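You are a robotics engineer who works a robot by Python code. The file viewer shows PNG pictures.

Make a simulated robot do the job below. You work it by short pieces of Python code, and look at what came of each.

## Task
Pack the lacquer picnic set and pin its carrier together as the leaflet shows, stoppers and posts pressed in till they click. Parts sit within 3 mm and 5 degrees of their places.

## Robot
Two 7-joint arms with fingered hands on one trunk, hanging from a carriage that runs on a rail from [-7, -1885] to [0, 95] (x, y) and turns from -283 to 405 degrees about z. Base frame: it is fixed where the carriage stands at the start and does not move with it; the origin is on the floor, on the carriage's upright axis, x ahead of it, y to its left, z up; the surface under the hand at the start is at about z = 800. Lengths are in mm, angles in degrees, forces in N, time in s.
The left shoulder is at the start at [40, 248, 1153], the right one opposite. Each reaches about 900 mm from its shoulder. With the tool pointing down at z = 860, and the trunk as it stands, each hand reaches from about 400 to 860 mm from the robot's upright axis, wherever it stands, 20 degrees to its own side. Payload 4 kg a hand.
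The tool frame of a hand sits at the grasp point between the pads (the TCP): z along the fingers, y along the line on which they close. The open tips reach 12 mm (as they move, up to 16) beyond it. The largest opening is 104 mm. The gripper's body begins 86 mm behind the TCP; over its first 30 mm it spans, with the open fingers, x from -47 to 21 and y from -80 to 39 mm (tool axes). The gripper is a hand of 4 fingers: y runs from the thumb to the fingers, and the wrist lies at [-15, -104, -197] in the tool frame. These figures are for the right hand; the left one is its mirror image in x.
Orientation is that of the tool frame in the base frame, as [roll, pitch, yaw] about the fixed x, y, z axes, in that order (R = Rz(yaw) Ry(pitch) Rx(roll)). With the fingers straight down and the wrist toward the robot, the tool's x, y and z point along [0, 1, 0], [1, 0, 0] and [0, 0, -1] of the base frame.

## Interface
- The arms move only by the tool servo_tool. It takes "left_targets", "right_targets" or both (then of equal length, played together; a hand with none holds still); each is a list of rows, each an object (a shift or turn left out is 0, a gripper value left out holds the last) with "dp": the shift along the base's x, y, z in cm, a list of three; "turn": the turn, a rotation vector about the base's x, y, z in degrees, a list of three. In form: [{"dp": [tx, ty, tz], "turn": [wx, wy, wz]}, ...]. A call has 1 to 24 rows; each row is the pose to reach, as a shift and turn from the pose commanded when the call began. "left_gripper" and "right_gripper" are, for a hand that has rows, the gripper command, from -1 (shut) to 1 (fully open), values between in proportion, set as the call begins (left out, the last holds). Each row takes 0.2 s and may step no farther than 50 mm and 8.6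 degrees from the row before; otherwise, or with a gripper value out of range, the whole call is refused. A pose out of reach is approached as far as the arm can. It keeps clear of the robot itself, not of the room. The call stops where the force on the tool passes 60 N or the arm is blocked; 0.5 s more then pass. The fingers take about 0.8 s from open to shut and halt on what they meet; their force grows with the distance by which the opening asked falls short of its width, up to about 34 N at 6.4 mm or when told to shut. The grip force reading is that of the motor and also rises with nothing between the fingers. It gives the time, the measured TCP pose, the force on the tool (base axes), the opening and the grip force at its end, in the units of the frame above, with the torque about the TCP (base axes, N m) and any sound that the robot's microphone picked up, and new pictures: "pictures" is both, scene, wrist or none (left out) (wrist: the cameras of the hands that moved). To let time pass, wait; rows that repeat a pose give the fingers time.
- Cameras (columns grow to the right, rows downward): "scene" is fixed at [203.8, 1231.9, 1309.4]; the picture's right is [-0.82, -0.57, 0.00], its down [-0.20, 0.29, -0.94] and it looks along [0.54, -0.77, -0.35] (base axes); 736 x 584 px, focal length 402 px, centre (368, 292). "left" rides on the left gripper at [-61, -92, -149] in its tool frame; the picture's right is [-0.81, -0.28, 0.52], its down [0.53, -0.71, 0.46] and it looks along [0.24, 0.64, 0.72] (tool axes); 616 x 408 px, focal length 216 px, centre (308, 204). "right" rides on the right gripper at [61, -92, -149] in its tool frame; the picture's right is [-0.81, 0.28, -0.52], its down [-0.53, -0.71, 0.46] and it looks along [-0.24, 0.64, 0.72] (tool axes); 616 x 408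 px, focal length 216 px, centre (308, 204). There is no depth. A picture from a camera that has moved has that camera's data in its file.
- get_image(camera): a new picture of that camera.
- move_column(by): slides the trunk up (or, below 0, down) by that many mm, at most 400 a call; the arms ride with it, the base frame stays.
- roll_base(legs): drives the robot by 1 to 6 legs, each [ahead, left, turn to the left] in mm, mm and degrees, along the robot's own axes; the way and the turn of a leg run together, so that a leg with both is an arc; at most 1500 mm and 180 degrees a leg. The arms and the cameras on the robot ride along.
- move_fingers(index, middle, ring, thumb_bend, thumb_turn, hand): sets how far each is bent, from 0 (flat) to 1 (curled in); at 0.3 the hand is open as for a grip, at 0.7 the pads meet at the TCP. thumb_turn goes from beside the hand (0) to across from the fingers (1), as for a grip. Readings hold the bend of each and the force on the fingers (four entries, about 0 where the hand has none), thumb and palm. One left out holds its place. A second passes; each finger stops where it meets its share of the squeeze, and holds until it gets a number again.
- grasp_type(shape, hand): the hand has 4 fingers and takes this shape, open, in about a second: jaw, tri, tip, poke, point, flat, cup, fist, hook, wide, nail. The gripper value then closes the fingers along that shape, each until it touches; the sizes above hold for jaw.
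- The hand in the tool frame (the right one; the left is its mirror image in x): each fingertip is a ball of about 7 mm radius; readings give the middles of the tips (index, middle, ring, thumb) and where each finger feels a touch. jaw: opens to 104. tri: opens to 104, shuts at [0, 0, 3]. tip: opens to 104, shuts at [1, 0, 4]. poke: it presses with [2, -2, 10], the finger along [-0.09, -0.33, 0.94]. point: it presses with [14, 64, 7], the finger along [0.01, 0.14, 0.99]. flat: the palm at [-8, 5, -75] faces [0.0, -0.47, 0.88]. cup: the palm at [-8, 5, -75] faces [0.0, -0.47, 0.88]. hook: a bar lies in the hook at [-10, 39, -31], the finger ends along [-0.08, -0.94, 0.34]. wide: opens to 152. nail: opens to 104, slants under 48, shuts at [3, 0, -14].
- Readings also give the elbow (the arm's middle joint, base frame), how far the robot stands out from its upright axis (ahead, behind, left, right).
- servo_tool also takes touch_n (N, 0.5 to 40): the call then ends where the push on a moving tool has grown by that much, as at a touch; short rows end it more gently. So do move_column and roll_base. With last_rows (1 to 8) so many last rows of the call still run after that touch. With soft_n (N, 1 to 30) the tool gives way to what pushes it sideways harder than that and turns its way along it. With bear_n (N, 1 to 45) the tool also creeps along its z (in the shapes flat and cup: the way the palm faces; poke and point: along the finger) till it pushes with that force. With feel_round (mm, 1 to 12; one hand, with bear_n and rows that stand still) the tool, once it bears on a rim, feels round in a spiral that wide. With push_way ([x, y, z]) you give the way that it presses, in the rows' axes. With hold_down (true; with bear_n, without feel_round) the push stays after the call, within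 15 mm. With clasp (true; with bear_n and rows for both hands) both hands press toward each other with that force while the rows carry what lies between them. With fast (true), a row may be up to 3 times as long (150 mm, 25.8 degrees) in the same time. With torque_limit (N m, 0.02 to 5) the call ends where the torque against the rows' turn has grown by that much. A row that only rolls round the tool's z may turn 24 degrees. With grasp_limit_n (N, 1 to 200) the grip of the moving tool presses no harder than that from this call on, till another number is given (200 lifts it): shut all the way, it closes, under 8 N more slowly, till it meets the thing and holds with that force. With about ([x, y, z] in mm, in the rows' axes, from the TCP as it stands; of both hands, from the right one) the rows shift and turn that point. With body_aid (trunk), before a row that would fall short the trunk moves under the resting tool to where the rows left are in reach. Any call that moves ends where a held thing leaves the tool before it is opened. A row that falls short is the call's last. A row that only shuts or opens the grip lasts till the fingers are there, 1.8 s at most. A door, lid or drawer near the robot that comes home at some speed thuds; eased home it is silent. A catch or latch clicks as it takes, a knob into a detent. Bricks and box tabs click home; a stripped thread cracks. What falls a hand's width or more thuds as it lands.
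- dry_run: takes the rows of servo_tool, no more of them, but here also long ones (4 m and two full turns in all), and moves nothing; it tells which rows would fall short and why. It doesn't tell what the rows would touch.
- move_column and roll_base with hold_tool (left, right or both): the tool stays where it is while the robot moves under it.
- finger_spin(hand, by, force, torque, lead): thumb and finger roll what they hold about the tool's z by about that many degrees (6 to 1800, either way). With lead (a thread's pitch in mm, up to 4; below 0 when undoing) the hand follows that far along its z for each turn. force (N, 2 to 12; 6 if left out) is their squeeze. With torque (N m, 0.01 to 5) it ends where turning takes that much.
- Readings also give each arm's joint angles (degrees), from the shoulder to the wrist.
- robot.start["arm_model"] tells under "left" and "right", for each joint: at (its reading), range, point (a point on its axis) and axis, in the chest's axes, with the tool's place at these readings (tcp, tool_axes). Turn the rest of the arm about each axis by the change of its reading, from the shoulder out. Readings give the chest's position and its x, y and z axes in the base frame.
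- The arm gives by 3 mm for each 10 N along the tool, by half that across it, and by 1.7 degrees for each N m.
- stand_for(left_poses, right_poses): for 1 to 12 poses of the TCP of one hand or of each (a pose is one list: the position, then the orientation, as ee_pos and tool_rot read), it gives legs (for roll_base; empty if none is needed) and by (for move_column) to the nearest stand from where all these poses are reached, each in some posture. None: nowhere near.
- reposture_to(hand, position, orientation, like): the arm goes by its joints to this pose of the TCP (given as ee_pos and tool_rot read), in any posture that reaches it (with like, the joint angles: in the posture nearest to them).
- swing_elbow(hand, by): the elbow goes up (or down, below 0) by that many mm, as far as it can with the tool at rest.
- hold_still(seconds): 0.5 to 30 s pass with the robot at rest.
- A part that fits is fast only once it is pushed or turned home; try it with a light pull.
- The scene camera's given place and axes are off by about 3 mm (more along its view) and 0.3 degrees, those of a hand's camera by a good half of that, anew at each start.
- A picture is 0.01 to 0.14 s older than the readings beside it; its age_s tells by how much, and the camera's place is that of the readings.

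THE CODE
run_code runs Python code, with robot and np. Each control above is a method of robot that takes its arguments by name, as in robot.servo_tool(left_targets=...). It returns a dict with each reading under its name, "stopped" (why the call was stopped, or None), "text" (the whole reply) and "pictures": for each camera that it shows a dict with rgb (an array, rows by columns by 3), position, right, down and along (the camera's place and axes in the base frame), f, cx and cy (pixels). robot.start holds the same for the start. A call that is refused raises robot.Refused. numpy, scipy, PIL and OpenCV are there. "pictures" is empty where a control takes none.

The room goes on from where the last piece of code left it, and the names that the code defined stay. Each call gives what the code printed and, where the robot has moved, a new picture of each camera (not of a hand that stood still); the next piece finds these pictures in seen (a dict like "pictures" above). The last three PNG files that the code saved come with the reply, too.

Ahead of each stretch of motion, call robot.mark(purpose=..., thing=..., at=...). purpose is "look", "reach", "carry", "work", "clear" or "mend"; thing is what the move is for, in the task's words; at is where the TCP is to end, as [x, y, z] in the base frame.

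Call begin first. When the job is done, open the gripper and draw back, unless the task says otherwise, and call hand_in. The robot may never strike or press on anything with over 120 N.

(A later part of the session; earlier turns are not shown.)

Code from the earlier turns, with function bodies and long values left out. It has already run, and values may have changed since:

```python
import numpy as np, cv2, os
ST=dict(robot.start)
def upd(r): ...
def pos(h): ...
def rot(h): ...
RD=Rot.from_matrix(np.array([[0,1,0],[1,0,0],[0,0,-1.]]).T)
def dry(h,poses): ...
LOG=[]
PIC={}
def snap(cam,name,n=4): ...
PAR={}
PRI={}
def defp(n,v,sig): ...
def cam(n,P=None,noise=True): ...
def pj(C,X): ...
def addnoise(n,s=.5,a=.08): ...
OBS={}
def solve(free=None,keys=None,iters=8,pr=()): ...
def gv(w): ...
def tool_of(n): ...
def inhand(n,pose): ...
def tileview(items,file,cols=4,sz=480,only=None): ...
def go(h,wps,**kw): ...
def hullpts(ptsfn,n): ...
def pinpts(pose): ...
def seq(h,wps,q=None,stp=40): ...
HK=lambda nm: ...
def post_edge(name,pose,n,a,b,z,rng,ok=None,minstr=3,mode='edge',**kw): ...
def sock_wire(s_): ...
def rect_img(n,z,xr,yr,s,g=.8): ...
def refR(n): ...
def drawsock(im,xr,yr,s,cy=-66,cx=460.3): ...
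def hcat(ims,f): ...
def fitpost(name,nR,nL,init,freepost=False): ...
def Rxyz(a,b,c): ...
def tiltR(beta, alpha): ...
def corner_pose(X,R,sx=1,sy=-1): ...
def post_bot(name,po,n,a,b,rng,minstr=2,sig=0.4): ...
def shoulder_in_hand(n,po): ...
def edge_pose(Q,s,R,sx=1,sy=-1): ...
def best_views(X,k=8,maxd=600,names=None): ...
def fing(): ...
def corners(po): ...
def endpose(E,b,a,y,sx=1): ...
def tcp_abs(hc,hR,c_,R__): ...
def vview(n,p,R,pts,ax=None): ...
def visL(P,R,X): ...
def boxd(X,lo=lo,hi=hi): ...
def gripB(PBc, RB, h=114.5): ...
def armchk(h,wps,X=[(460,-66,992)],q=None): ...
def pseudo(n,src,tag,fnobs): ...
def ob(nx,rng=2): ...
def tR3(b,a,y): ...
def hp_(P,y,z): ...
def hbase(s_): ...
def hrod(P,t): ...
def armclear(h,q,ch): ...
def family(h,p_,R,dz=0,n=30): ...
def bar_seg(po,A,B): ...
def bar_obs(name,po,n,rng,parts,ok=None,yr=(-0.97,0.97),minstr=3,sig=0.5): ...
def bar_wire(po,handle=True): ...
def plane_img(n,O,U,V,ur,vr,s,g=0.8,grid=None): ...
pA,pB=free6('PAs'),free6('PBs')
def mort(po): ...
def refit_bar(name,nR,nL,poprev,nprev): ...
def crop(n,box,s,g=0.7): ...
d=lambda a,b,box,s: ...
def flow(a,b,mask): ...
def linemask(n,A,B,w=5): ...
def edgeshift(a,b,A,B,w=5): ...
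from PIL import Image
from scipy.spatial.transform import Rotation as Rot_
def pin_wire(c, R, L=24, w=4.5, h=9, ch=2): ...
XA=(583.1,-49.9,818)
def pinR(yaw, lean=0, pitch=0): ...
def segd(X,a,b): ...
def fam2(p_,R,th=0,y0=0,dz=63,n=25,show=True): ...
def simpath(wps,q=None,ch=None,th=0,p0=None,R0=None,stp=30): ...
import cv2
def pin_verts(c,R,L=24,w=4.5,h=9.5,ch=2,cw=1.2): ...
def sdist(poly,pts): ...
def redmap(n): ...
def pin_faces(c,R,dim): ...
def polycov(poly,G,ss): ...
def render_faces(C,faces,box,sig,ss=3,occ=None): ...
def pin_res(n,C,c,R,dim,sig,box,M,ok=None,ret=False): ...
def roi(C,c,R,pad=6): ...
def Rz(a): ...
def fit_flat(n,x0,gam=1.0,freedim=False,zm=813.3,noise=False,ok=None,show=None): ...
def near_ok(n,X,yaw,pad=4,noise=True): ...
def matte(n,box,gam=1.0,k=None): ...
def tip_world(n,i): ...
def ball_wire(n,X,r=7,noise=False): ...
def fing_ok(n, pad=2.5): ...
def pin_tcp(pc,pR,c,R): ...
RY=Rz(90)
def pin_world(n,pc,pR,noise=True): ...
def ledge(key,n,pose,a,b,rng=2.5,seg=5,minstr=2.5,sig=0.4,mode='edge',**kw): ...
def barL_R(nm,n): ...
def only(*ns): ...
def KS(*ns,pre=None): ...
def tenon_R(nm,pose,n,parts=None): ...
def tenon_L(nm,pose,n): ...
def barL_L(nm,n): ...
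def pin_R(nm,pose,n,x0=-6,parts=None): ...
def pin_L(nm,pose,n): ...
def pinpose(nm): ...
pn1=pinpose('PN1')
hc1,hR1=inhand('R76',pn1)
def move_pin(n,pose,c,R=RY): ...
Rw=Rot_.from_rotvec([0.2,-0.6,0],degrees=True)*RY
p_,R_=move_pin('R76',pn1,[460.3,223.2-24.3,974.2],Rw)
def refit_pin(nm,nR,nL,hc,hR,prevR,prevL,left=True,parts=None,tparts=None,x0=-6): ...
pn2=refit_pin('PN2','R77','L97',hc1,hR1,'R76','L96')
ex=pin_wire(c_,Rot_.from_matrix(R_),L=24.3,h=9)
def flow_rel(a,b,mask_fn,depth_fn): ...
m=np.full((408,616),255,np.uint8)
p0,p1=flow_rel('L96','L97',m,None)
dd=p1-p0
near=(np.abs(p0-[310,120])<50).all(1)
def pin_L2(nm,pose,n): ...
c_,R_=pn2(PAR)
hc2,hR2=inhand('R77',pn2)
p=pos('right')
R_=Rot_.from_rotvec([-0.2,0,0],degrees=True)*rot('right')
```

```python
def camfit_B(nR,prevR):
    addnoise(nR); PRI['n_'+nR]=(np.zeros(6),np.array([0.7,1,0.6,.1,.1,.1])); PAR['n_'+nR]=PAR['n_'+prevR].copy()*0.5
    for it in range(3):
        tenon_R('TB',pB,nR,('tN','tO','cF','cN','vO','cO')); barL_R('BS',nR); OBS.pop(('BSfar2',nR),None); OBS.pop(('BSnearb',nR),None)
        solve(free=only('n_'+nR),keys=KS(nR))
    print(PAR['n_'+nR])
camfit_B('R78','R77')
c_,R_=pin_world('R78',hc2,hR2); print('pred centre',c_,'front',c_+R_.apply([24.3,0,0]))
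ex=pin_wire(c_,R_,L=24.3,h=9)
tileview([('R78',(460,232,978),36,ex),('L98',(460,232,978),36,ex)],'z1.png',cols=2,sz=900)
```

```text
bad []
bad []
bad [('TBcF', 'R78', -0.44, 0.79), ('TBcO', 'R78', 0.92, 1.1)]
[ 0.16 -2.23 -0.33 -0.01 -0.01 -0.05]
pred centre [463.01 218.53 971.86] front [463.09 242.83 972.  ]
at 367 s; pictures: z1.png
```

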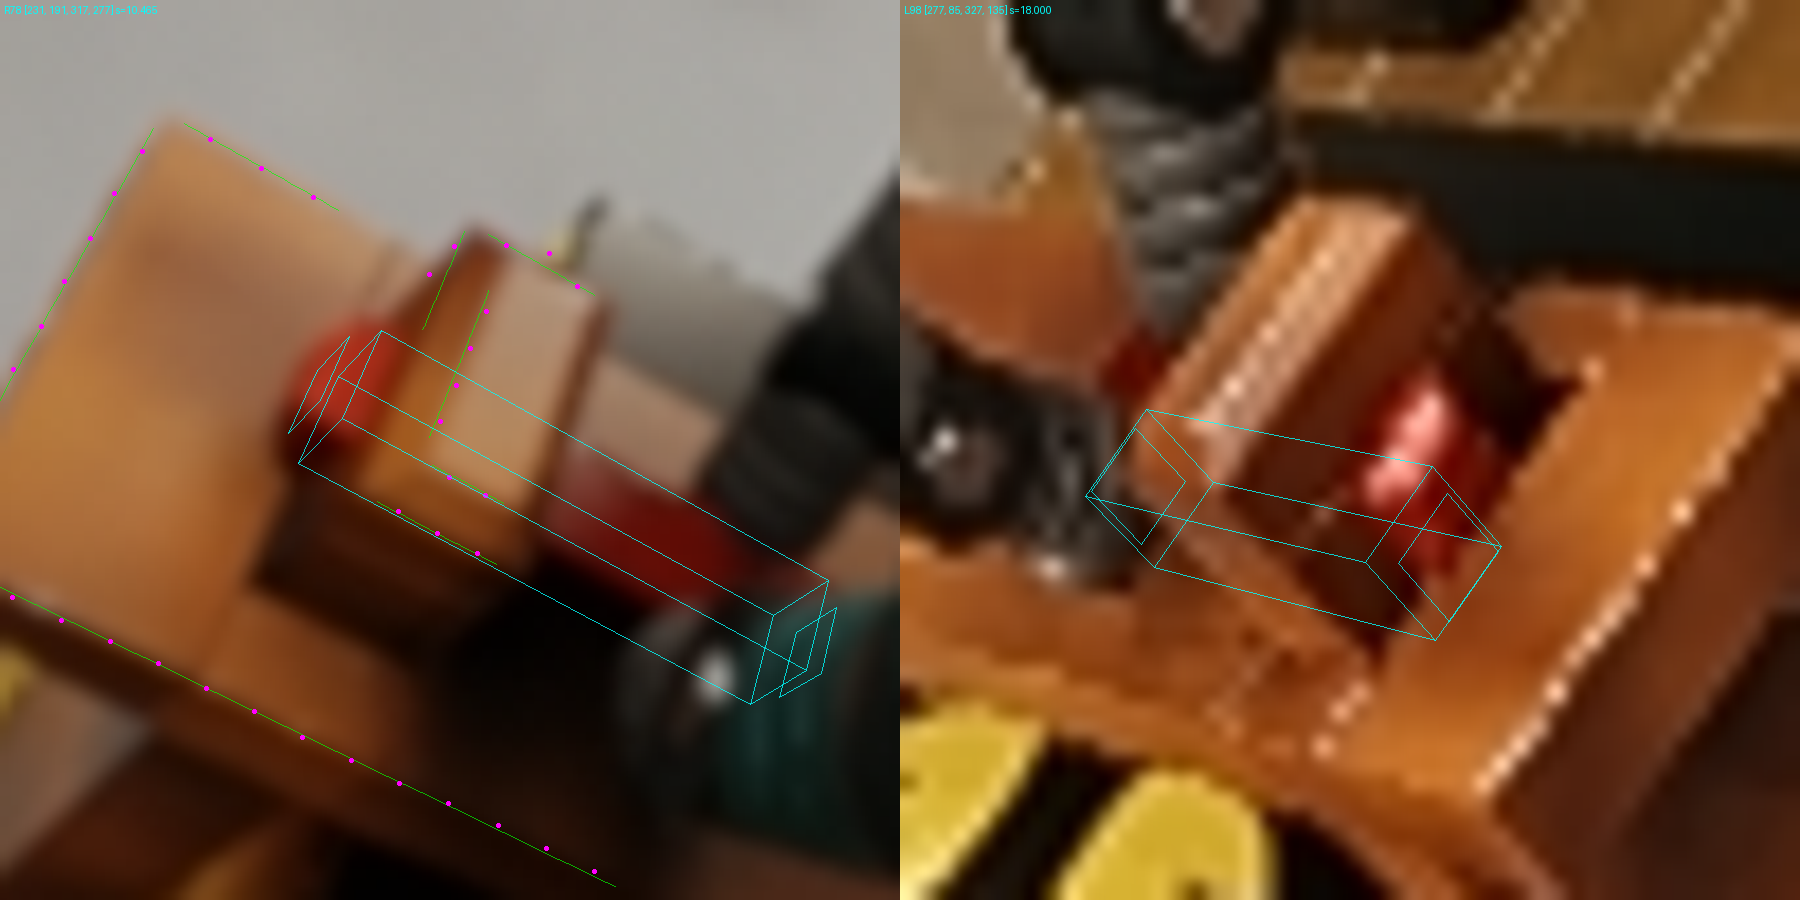

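```python
def camfit_L(nL,prevL):
    addnoise(nL); PRI['n_'+nL]=(np.zeros(6),np.array([.6,.6,.6,.1,.1,.1])); PAR['n_'+nL]=PAR['n_'+prevL].copy()
    for it in range(2):
        tenon_L('TB',pB,nL); barL_L('BS',nL)
        solve(free=only('n_'+nL),keys=KS(nL))
    print(PAR['n_'+nL])
camfit_L('L98','L96')
it=[]
for yy in (220.5,):
  for zz in (975.5,):
    ex=pin_wire([460.3,yy,zz],RY,L=24.3,h=9)
    it+=[('R78',(460,238,978),26,ex),('L98',(460,238,978),26,ex)]
tileview(it,'z1.png',cols=2,sz=900,only='xx')
```

```text
bad []
bad [('BSfar', 'L98', 1.04, 1.06)]
[ 0.41 -0.29  0.39 -0.04  0.02  0.04]
at 367 s; pictures: z1.png
```

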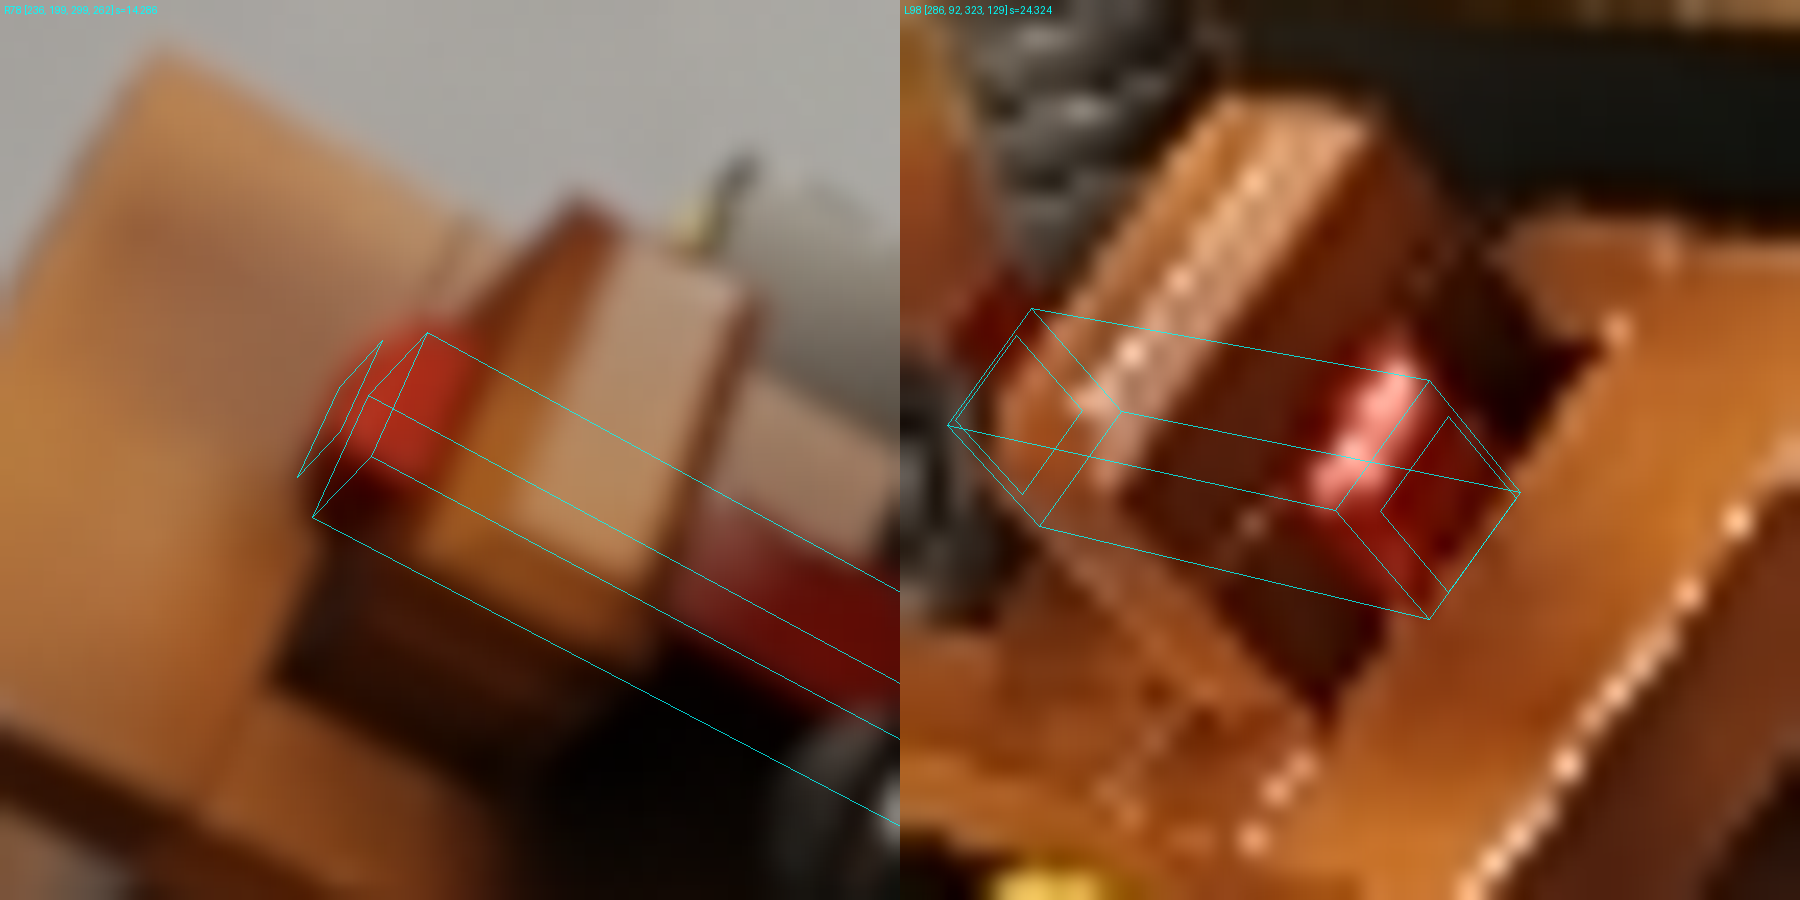

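```python
p=pos('right')
r=go('right',[(p+[0,12.7,-0.3],rot('right'))],step=2.5,touch_n=2)
snap('right','R79'); snap('left','L99')
camfit_B('R79','R78'); camfit_L('L99','L98')
ex=pin_wire([460.3,233.2,974.5],RY,L=24.3,h=9)
tileview([('R79',(460,238,978),34,ex),('L99',(460,238,978),34,ex)],'z1.png',cols=2,sz=900)
```

```text
right pos [462.1 217.  981.1] rot [-0.04 -1.9  -2.7 ] F [0.3, 0.3, -0.4] T [-0.02, 0.01, -0.03] w 4.7 ff [6.2, 0.0, 0.1, 0.0, 6.2, 0.0] stop None t 369.1
   > right_touch: [[0.8, 3.8, 3.8], -, -, [0.2, -6.1, 3.4]]
bad [('TBtO', 'R79', -1.31, 1.32), ('TBcO', 'R79', -0.24, 0.84), ('TBvO', 'R79', -0.92, 0.92), ('BSnear', 'R79', 0.3, 0.84)]
bad [('TBtO', 'R79', -1.42, 1.43), ('TBvO', 'R79', -1.02, 1.02)]
bad [('TBtO', 'R79', -1.38, 1.39), ('TBvO', 'R79', -0.99, 0.99)]
[-0.19 -1.71 -0.58 -0.04 -0.03 -0.04]
bad [('BSfar', 'L99', 0.96, 0.97)]
bad [('TBtI', 'L99', 1.37, 1.37)]
[ 0.74  0.12 -0.52  0.04 -0.03  0.06]
at 369 s; pictures: scene, right, z1.png
```

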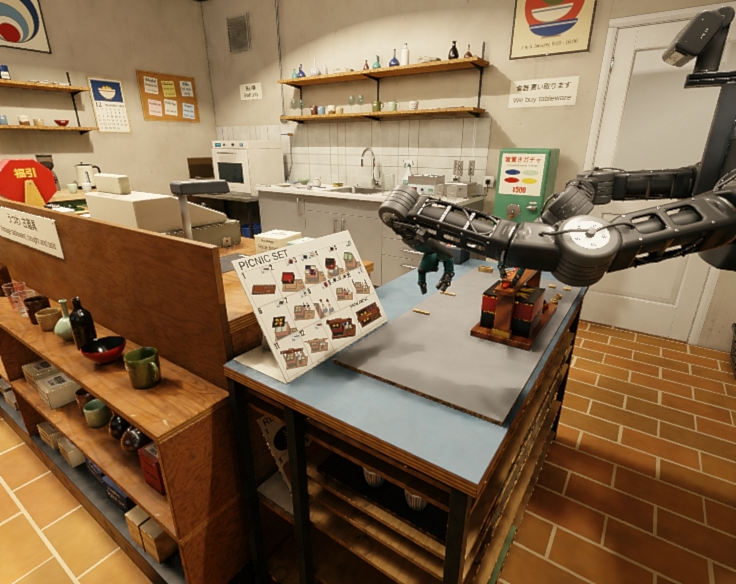

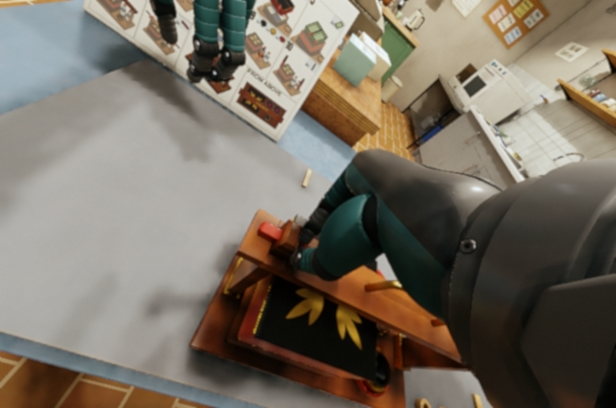

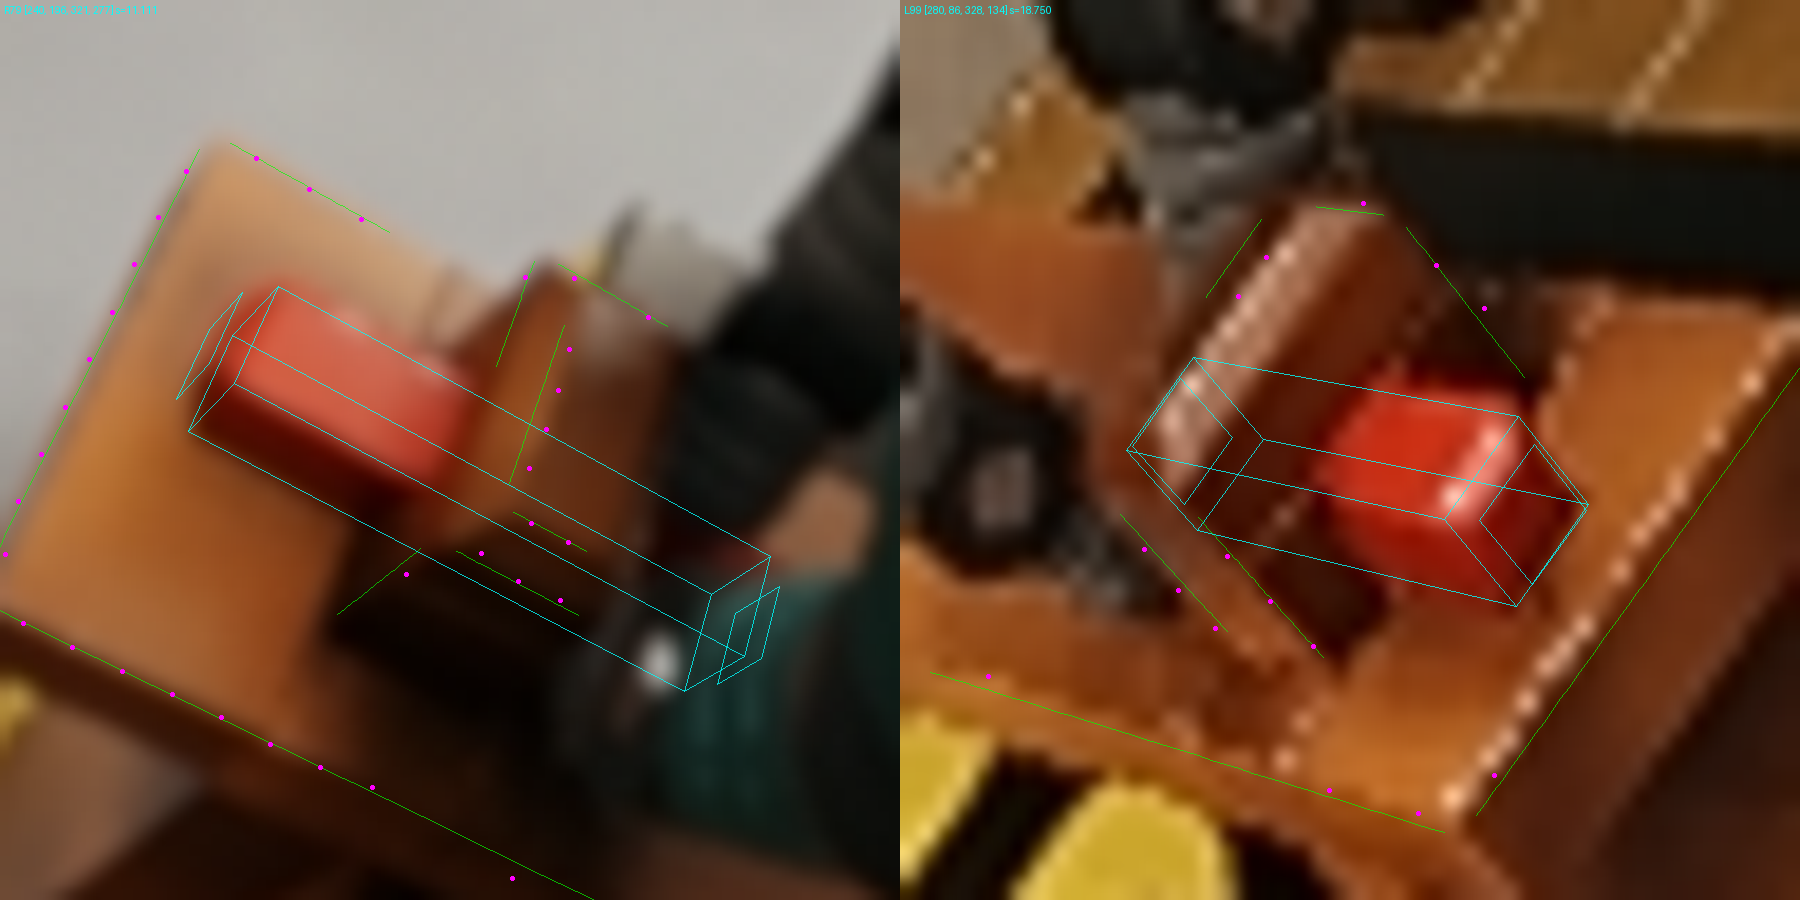

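```python
p=pos('right')
robot.mark(purpose="clear",thing="pin",at=[float(x) for x in p+[0,-12,42]])
rows=[{'dp':[0,0,0]},{'dp':[0,0,0]},{'dp':[0,-0.1,0.2]},{'dp':[0,-0.3,1.0]},{'dp':[0,-0.7,2.4]},{'dp':[0,-1.1,3.7]},{'dp':[0,-1.2,4.2]}]
r=robot.servo_tool(right_targets=rows,right_gripper=gv(26),grasp_limit_n=12); upd(r); LOG.append(r)
print(r['stopped'],r.get('heard'),pos('right'),ST['right_gripper_width'],ST['clock'])
snap('right','R80'); snap('left','L100')
camfit_B('R80','R79'); camfit_L('L100','L99')
ex=pin_wire([460.3,233.2,973],RY,L=24.3,h=9)
tileview([('R80',(460,233,978),38,ex),('L100',(460,233,978),38,ex),('R80',(460,233,978),38,[]),('L100',(460,233,978),38,[])],'z1.png',cols=2,sz=700,only='xx')
```

```text
None None [ 462.   205.7 1023.8] 28.0 371.5
bad [('TBcO', 'R80', 0.31, 0.94), ('TBvO', 'R80', 1.79, 1.79)]
bad [('TBcO', 'R80', 0.09, 0.76)]
bad [('TBcO', 'R80', 0.12, 0.81)]
[-0.92  0.13 -0.41  0.    0.   -0.01]
bad []
bad []
[ 0.78  0.18 -1.5   0.13 -0.12  0.05]
at 372 s; pictures: scene, right, z1.png
```

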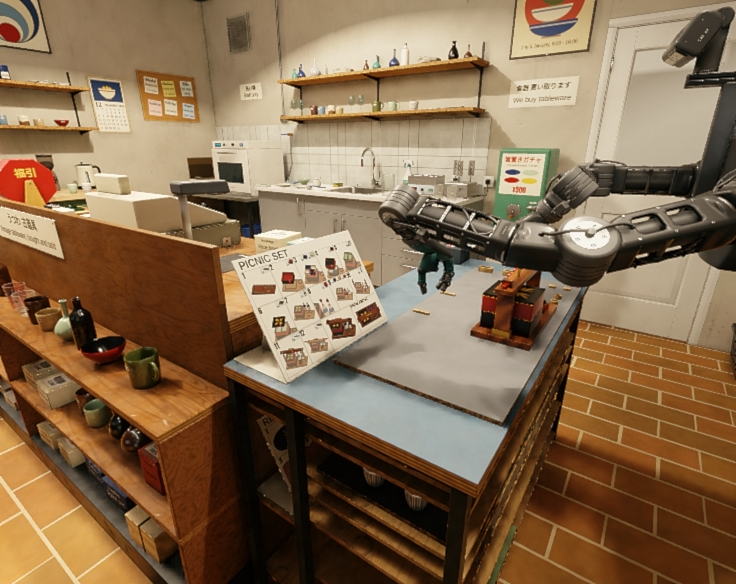

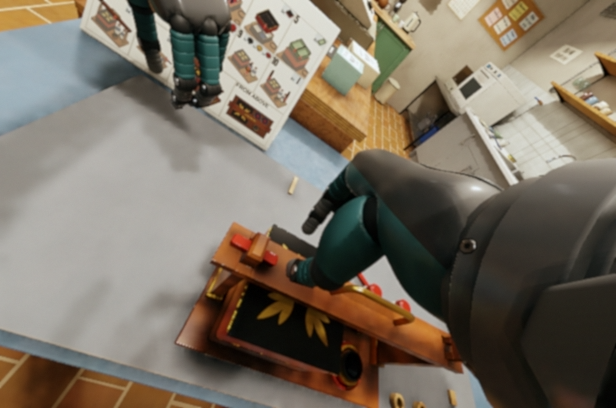

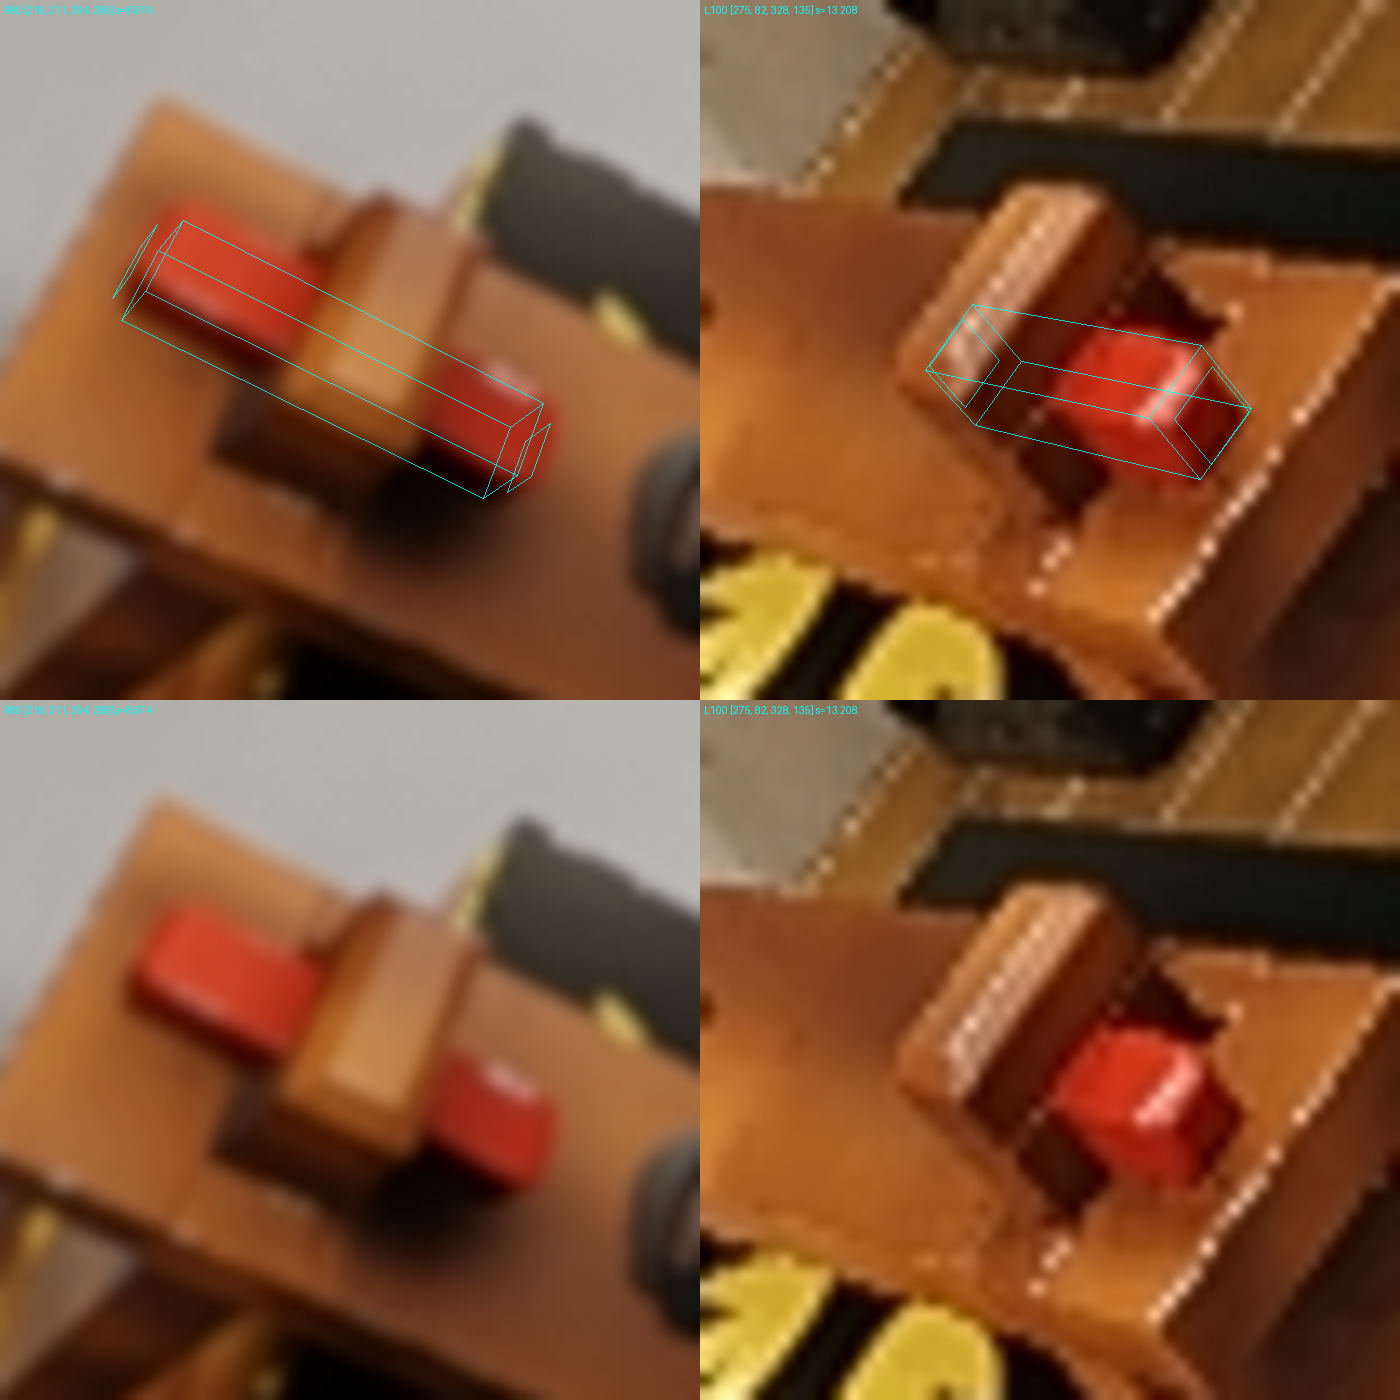

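```python
defp('PL',[460.3,232.7,974.0,0,0,0],[2,2,2,0.5,1,2]); pL=pinpose('PL')
def seated_pin_R(nm,pose,n):
    L=24.3; w_=4.5; h_=4.5
    E_={'tF':((10,-w_,h_),(L-3,-w_,h_)),'tN':((10,w_,h_),(L-3,w_,h_)),'bN':((10,w_,-h_),(L-3,w_,-h_)),'fT':((L-2,-3.5,h_),(L-2,3.5,h_)),
        'tF2':((-L+3,-w_,h_),(-11,-w_,h_)),'tN2':((-L+3,w_,h_),(-11,w_,h_)),'rT':((-L+2,-3.5,h_),(-L+2,3.5,h_))}
    for k,(a,b) in E_.items(): ledge(nm+k,n,pose,a,b,rng=1.8,seg=3)
def seated_pin_L(nm,pose,n):
    L=24.3; w_=4.5; h_=4.5
    E_={'tF':((9,-w_,h_),(L-3,-w_,h_)),'tN':((9,w_,h_),(L-3,w_,h_)),'bF':((9,-w_,-h_),(L-3,-w_,-h_))}
    for k,(a,b) in E_.items(): ledge(nm+k,n,pose,a,b,rng=1.5,seg=2,sg=0.6)
    ledge(nm+'hl',n,pose,(L-2,-3.5,h_),(L-2,3.5,h_),rng=2,seg=2,mode='ridge',sig=0.6)
for it in range(3):
    seated_pin_R('PL',pL,'R80'); seated_pin_L('PL',pL,'L100')
    solve(free=only('PL'),keys=KS('R80','L100',pre='PL')); print(PAR['PL'])
tileview([('R80',(460,233,978),32,[]),('L100',(460,238,978),28,[])],'z1.png',cols=2,sz=850)
# plan for the second pin
cA=np.array([583.8,-49.7]); yA=55.7
gA3=np.r_[cA+16.3*np.array([np.cos(np.radians(yA)),np.sin(np.radians(yA))]),825.]
for th in (8,11,14):
    Rb=Rz(th); print('---',th)
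    hv=Rb.inv().apply(gA3+[0,0,45]); Rh=Rb.inv()*pinR(yA+90,0,-2.5)
    wps=[(np.array([540,80,1040.]),pinR(35,0,-2.5)),(np.array([585,-90,1000.]),pinR(95,0,-2.5)),(hv+[0,0,45],Rh),(hv,Rh)]
    q=simpath(wps)
    q=simpath([(gA3,pinR(yA+90,0,-2.5)),(gA3+[0,-10,90],pinR(yA+90,0,-2.5)),(np.array([560,-140,1010.]),pinR(80,0,-2.5)),(np.array([462,-125,1000.]),pinR(0,0,-2.5)),(np.array([462,-117,982.]),pinR(0,0,-2.5)),(np.array([462,-83,982.]),pinR(0,0,-2.5))],q=q,th=th,p0=gA3+[0,0,45],R0=pinR(yA+90,0,-2.5))
```

```text
bad [('PLtF', 'R80', -0.91, 0.99), ('PLrT', 'R80', 2.62, 2.62)]
[460.23 233.78 973.64  -0.08  -0.45  -2.64]
bad [('PLtF', 'R80', -0.83, 0.89)]
[460.44 234.03 973.36   0.03  -0.39  -2.68]
bad [('PLtF', 'R80', -0.76, 0.82)]
[460.37 235.29 973.69   0.07  -0.53  -2.7 ]
--- 8
[ 540.   80. 1040.] [ 89.  21. -86.  99.  61. -66.  49.] [ 355. -334. 1209.] [ 456.    3. 1232.] axis dist 226 err [ 354.64 -334.15 1208.53]
[ 585.  -90. 1000.] [ 76.  33. -72.  76. 109. -75. -58.] [ 322. -402. 1155.] [ 610. -201. 1192.] axis dist 229 err [ 321.91 -401.77 1155.24]
[ 582. -118.  915.] [  75.   17.  -76.   45.  110. -100. -109.] [ 350. -315. 1138.] [ 676. -183. 1107.] axis dist 215 err [ 350.04 -315.18 1138.23]
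[ 582. -118.  870.] [  72.   14.  -77.   40.  109.  -98. -113.] [ 348. -300. 1122.] [ 676. -183. 1062.] axis dist 188 err [ 348.34 -300.4  1121.69]
[593. -36. 825.] [  70.   10.  -78.   30.  108.  -96. -120.] [ 382. -223. 1107.] [ 695.  -88. 1017.] axis dist 124 err [ 346.89 -274.   1107.15]
[593. -46. 915.] [  75.   18.  -76.   46.  110. -100. -109.] [ 390. -272. 1138.] [ 695.  -98. 1107.] axis dist 140 err [ 348.02 -323.58 1137.77]
[ 560. -140. 1010.] [ 72.  61. -69. 100. 106. -64. -39.] [ 289. -482. 1167.] [ 555. -254. 1202.] axis dist 201 err [ 218.62 -517.62 1166.93]
[ 462. -125. 1000.] [ 69.  61. -73. 139.  43. -91.  82.] [ 283. -485. 1158.] [ 349. -140. 1192.] axis dist 234 err [ 212.98 -519.6  1158.11]
[ 462. -117.  982.] [ 68.  60. -75. 138.  40. -91.  83.] [ 288. -479. 1149.] [ 349. -132. 1174.] axis dist 216 err [ 218.51 -513.95 1149.17]
[462. -83. 982.] [ 68.  52. -76. 136.  39. -95.  85.] [ 315. -447. 1139.] [ 349.  -98. 1174.] axis dist 210 err [ 249.9  -486.91 1139.15]
--- 11
[ 540.   80. 1040.] [ 89.  21. -86.  99.  61. -66.  49.] [ 355. -334. 1209.] [ 456.    3. 1232.] axis dist 226 err [ 354.64 -334.15 1208.53]
[ 585.  -90. 1000.] [ 76.  33. -72.  76. 109. -75. -58.] [ 322. -402. 1155.] [ 610. -201. 1192.] axis dist 229 err [ 321.91 -401.77 1155.24]
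[ 575. -149.  915.] [  74.   23.  -75.   52.  111.  -99. -106.] [ 339. -351. 1134.] [ 665. -218. 1107.] axis dist 234 err [ 339.3  -350.59 1134.31]
[ 575. -149.  870.] [  71.   21.  -76.   47.  109.  -96. -110.] [ 338. -339. 1117.] [ 665. -218. 1062.] axis dist 210 err [ 338.18 -338.54 1117.48]
[593. -36. 825.] [  68.   18.  -77.   40.  108.  -94. -115.] [ 392. -249. 1102.] [ 695.  -88. 1017.] axis dist 131 err [ 337.81 -319.07 1101.61]
[593. -46. 915.] [  73.   25.  -75.   53.  111.  -99. -106.] [ 399. -287. 1134.] [ 695.  -98. 1107.] axis dist 146 err [ 336.53 -358.29 1134.13]
[ 560. -140. 1010.] [ 71.  66. -68. 103. 106. -63. -38.] [ 292. -487. 1172.] [ 555. -254. 1202.] axis dist 205 err [ 193.62 -533.46 1172.08]
[ 462. -125. 1000.] [ 68.  66. -72. 142.  43. -91.  83.] [ 290. -487. 1163.] [ 349. -140. 1192.] axis dist 234 err [ 191.83 -533.   1163.38]
[ 462. -117.  982.] [ 66.  64. -74. 141.  40. -91.  84.] [ 295. -480. 1154.] [ 349. -132. 1174.] axis dist 216 err [ 198.31 -527.64 1154.29]
[462. -83. 982.] [ 67.  56. -75. 138.  39. -95.  87.] [ 324. -448. 1142.] [ 349.  -98. 1174.] axis dist 210 err [ 232.59 -502.05 1142.31]
--- 14
[ 540.   80. 1040.] [ 89.  21. -86.  99.  61. -66.  49.] [ 355. -334. 1209.] [ 456.    3. 1232.] axis dist 226 err [ 354.64 -334.15 1208.53]
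[ 585.  -90. 1000.] [ 76.  33. -72.  76. 109. -75. -58.] [ 322. -402. 1155.] [ 610. -201. 1192.] axis dist 229 err [ 321.91 -401.77 1155.24]
[ 567. -179.  915.] [  72.   29.  -74.   58.  112.  -98. -104.] [ 326. -383. 1132.] [ 653. -253. 1107.] axis dist 254 err [ 325.74 -382.58 1131.77]
[ 567. -179.  870.] [  69.   27.  -75.   53.  110.  -95. -108.] [ 325. -372. 1115.] [ 653. -253. 1062.] axis dist 232 err [ 325.08 -372.14 1114.96]
[593. -36. 825.] [  67.   24.  -76.   47.  109.  -93. -112.] [ 402. -267. 1099.] [ 695.  -88. 1017.] axis dist 137 err [ 325.44 -355.97 1098.6 ]
[593. -46. 915.] [  72.   31.  -74.   59.  112.  -98. -104.] [ 407. -300. 1132.] [ 695.  -98. 1107.] axis dist 151 err [ 322.32 -389.71 1131.84]
[ 560. -140. 1010.] [ 69.  71. -68. 106. 107. -62. -38.] [ 295. -490. 1179.] [ 555. -254. 1202.] axis dist 208 err [ 167.11 -547.12 1178.72]
[ 462. -125. 1000.] [ 68.  70. -72. 144.  44. -91.  84.] [ 297. -487. 1171.] [ 350. -139. 1193.] axis dist 234 err [ 170.19 -544.79 1171.21]
[ 462. -117.  982.] [ 66.  69. -74. 143.  40. -91.  86.] [ 302. -481. 1162.] [ 349. -132. 1174.] axis dist 216 err [ 176.85 -540.3  1162.21]
[462. -83. 982.] [ 67.  60. -75. 141.  39. -95.  88.] [ 333. -449. 1148.] [ 349.  -98. 1174.] axis dist 210 err [ 214.17 -516.6  1148.28]
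at 372 s; pictures: z1.png
```

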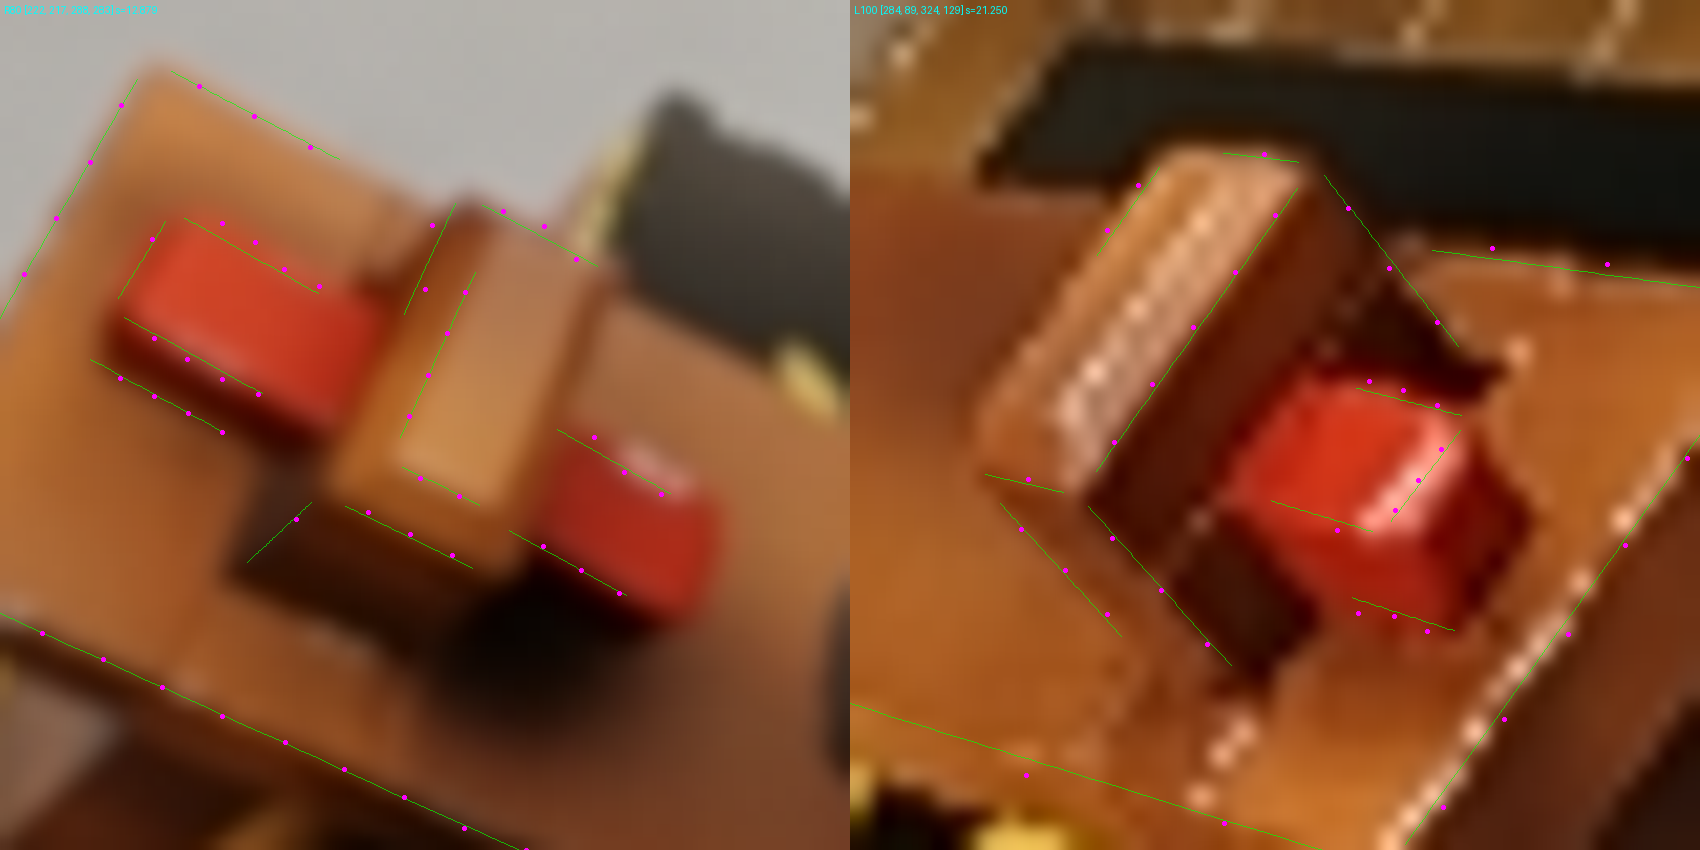

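```python
from scipy.ndimage import map_coordinates
def samp_plane(n,z,xs,ys,noise=True):
    C=cam(n,noise=noise); X_,Y_=np.meshgrid(xs,ys,indexing='ij')
    uv=pj(C,np.stack([X_,Y_,np.full_like(X_,z)],-1))-0.5
    im=PIC[n]['rgb'].astype(float)
    return np.stack([map_coordinates(im[...,k],[uv[...,1],uv[...,0]],order=3,mode='nearest') for k in range(3)],-1)
from PIL import ImageDraw
def top_view(n,z,cx,cy,hx=26,hy=38,s=10,marks=()):
    xs=cx+hx-np.arange(2*hx*s)/s; ys=cy+hy-np.arange(2*hy*s)/s
    a=np.clip(samp_plane(n,z,xs,ys),0,255); im=Image.fromarray(((a/255)**0.8*255).astype(np.uint8)); dr=ImageDraw.Draw(im)
    for (x0,x1,y0,y1) in marks: dr.rectangle([(hy-y1)*s,(hx-x1)*s,(hy-y0)*s,(hx-x0)*s],outline=(0,255,255))
    return im
hcat([top_view('R80',978.2,460.3,233.2,marks=[(-4.5,4.5,-22.3,22.3),(-3,3,-24.3,24.3)]),top_view('R80',990.3,460.3,233.2,marks=[(-9.9,9.9,-4,4),(-12.9,12.9,-6.9,6.9)])],'z1.png')
ys=np.arange(200,268,1.0); a=samp_plane('R80',978.2,np.array([459.,460.3,461.6]),ys).mean(0)
print(np.c_[ys,a,a[:,1]/a[:,0]*100].round(0)[np.r_[2:16,50:64]].T)
for yy in (215,218,248,251):
    xs=np.arange(450,471,1.0); a=samp_plane('R80',978.2,xs,np.array([yy-1.,yy,yy+1.])).mean(1)
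    print(yy,a[:,0].round(0),'\n   ',a[:,1].round(0))
```

```text
[[202. 203. 204. 205. 206. 207. 208. 209. 210. 211. 212. 213. 214. 215.
  250. 251. 252. 253. 254. 255. 256. 257. 258. 259. 260. 261. 262. 263.]
 [155. 154. 152. 151. 152. 154. 156. 157. 162. 169. 171. 170. 168. 167.
  203. 204. 205. 206. 207. 207. 197. 179. 170. 165. 162. 165. 169. 170.]
 [ 96.  96.  94.  93.  91.  86.  73.  55.  45.  44.  44.  44.  44.  44.
   68.  68.  69.  70.  71.  71.  65.  61.  75.  90.  95. 100. 107. 116.]
 [ 54.  53.  53.  52.  52.  50.  42.  29.  23.  24.  25.  26.  26.  26.
   40.  41.  41.  41.  42.  43.  38.  32.  40.  49.  51.  54.  61.  78.]
 [ 62.  62.  62.  62.  60.  56.  47.  35.  28.  26.  26.  26.  26.  26.
   33.  33.  34.  34.  34.  34.  33.  34.  44.  54.  59.  61.  63.  68.]]
215 [ 29.  23.  20.  29.  59. 108. 147. 164. 167. 168. 168. 166. 163. 167.
 184. 189. 172. 158. 158. 161. 163.] 
    [ 13.   7.   1.  -1.   5.  27.  42.  45.  43.  42.  43.  44.  48.  65.
 101. 121. 113. 100. 100. 102. 104.]
218 [ 15.  14.  15.  23.  46.  90. 131. 152. 158. 159. 158. 157. 154. 156.
 170. 179. 170. 158. 156. 158. 160.] 
    [  7.   4.   1.  -0.   2.  19.  36.  41.  40.  39.  40.  41.  43.  56.
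  86. 109. 108. 100.  98. 101. 102.]
248 [128. 122. 107.  85.  73.  90. 137. 183. 200. 201. 201. 202. 201. 200.
 198. 197. 193. 181. 170. 167. 171.] 
    [ 65.  63.  50.  28.  13.  19.  49.  76.  77.  68.  65.  64.  64.  64.
  65.  73.  86.  93.  97. 102. 109.]
251 [141. 135. 120.  96.  82.  93. 135. 183. 203. 204. 204. 205. 205. 205.
 204. 201. 194. 182. 172. 169. 173.] 
    [ 76.  73.  60.  35.  16.  19.  49.  80.  83.  72.  67.  67.  67.  67.
  69.  72.  79.  87.  95. 103. 109.]
at 372 s; pictures: z1.png
```

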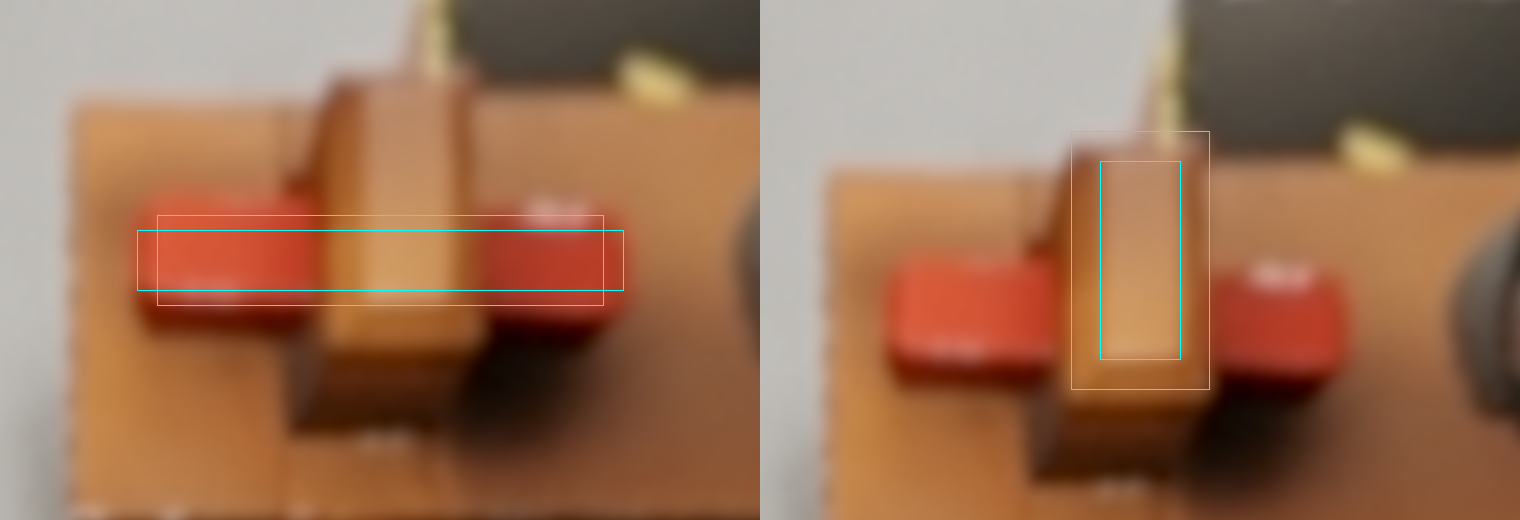

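```python
th=10; Rb=Rz(th)
b0=np.array(ST['robot x, y, heading'][:2]+[0.]); print(b0)
hv=Rb.inv().apply(gA3+[0,0,40]); Rh=Rb.inv()*pinR(yA+90,0,-2.5)
wps=[(np.array([540,85,1040.]),pinR(38,0,-2.5)),(np.array([585,-90,1000.]),pinR(98,0,-2.5)),(hv+[0,0,35],Rh),(hv,Rh)]
print(dry('right',wps))
print(dry('right',wps+[(Rb.inv().apply(gA3-[0,0,3]),Rh)]))
```

```text
[ 2.9 -0.3  0. ]
every row is in reach
right fingertips at the last pose, as now bent (base frame): [[564.0, -124.0, 861.0], [588.0, -136.0, 911.0], [602.0, -127.0, 920.0], [593.0, -153.0, 860.0]]
every row is in reach
right fingertips at the last pose, as now bent (base frame): [[564.0, -124.0, 818.0], [588.0, -136.0, 868.0], [602.0, -127.0, 877.0], [593.0, -153.0, 817.0]]
at 372 s; pictures: scene
```

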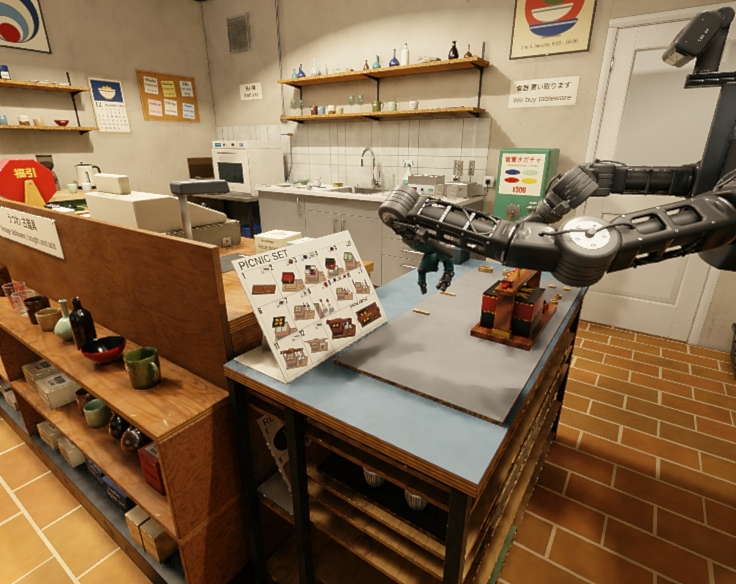

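```python
robot.mark(purpose="reach",thing="pin",at=[float(x) for x in gA3])
r=go('right',wps,grip=gv(23),step=40,astep=8.3,blend=35)
print(ST['right_elbow'],ST['right_joint angles'])
ok_=r['stopped'] is None and np.linalg.norm(pos('right')-hv)<6
if ok_:
    r=robot.roll_base(legs=[[0,0,10]]); upd(r); LOG.append(r)
    print(r['stopped'],r.get('heard'),ST['robot x, y, heading'],pos('right'),(rot('right')*RD.inv()).as_rotvec(degrees=True),pos('left'),ST['clock'])
snap('right','R81'); snap('left','L101')
wA=pin_wire([cA[0],cA[1],817.8],Rz(yA),L=24.3,h=9)
tileview([('R81',XA,45,wA)],'z1.png',cols=1,sz=700)
```

```text
right pos [ 577.9 -138.   864.4] rot [  3.2   -1.98 135.98] F [-0.8, 0.0, -0.2] T [0.0, 0.0, -0.03] w 24.2 ff [0.0, 0.1, 0.1, 0.0, 0.1, 0.0] stop None t 375.8
[342.0, -324.8, 1119.2] [71.5, 18.9, -78.3, 44.2, 110.9, -96.2, -112.5]
None None [-0.6, -0.6, 10.0] [593.5 -36.2 863.8] [  3.37  -1.73 145.87] [512.1 496.8 988.3] 377.2
at 377 s; pictures: scene, right, left, z1.png
```

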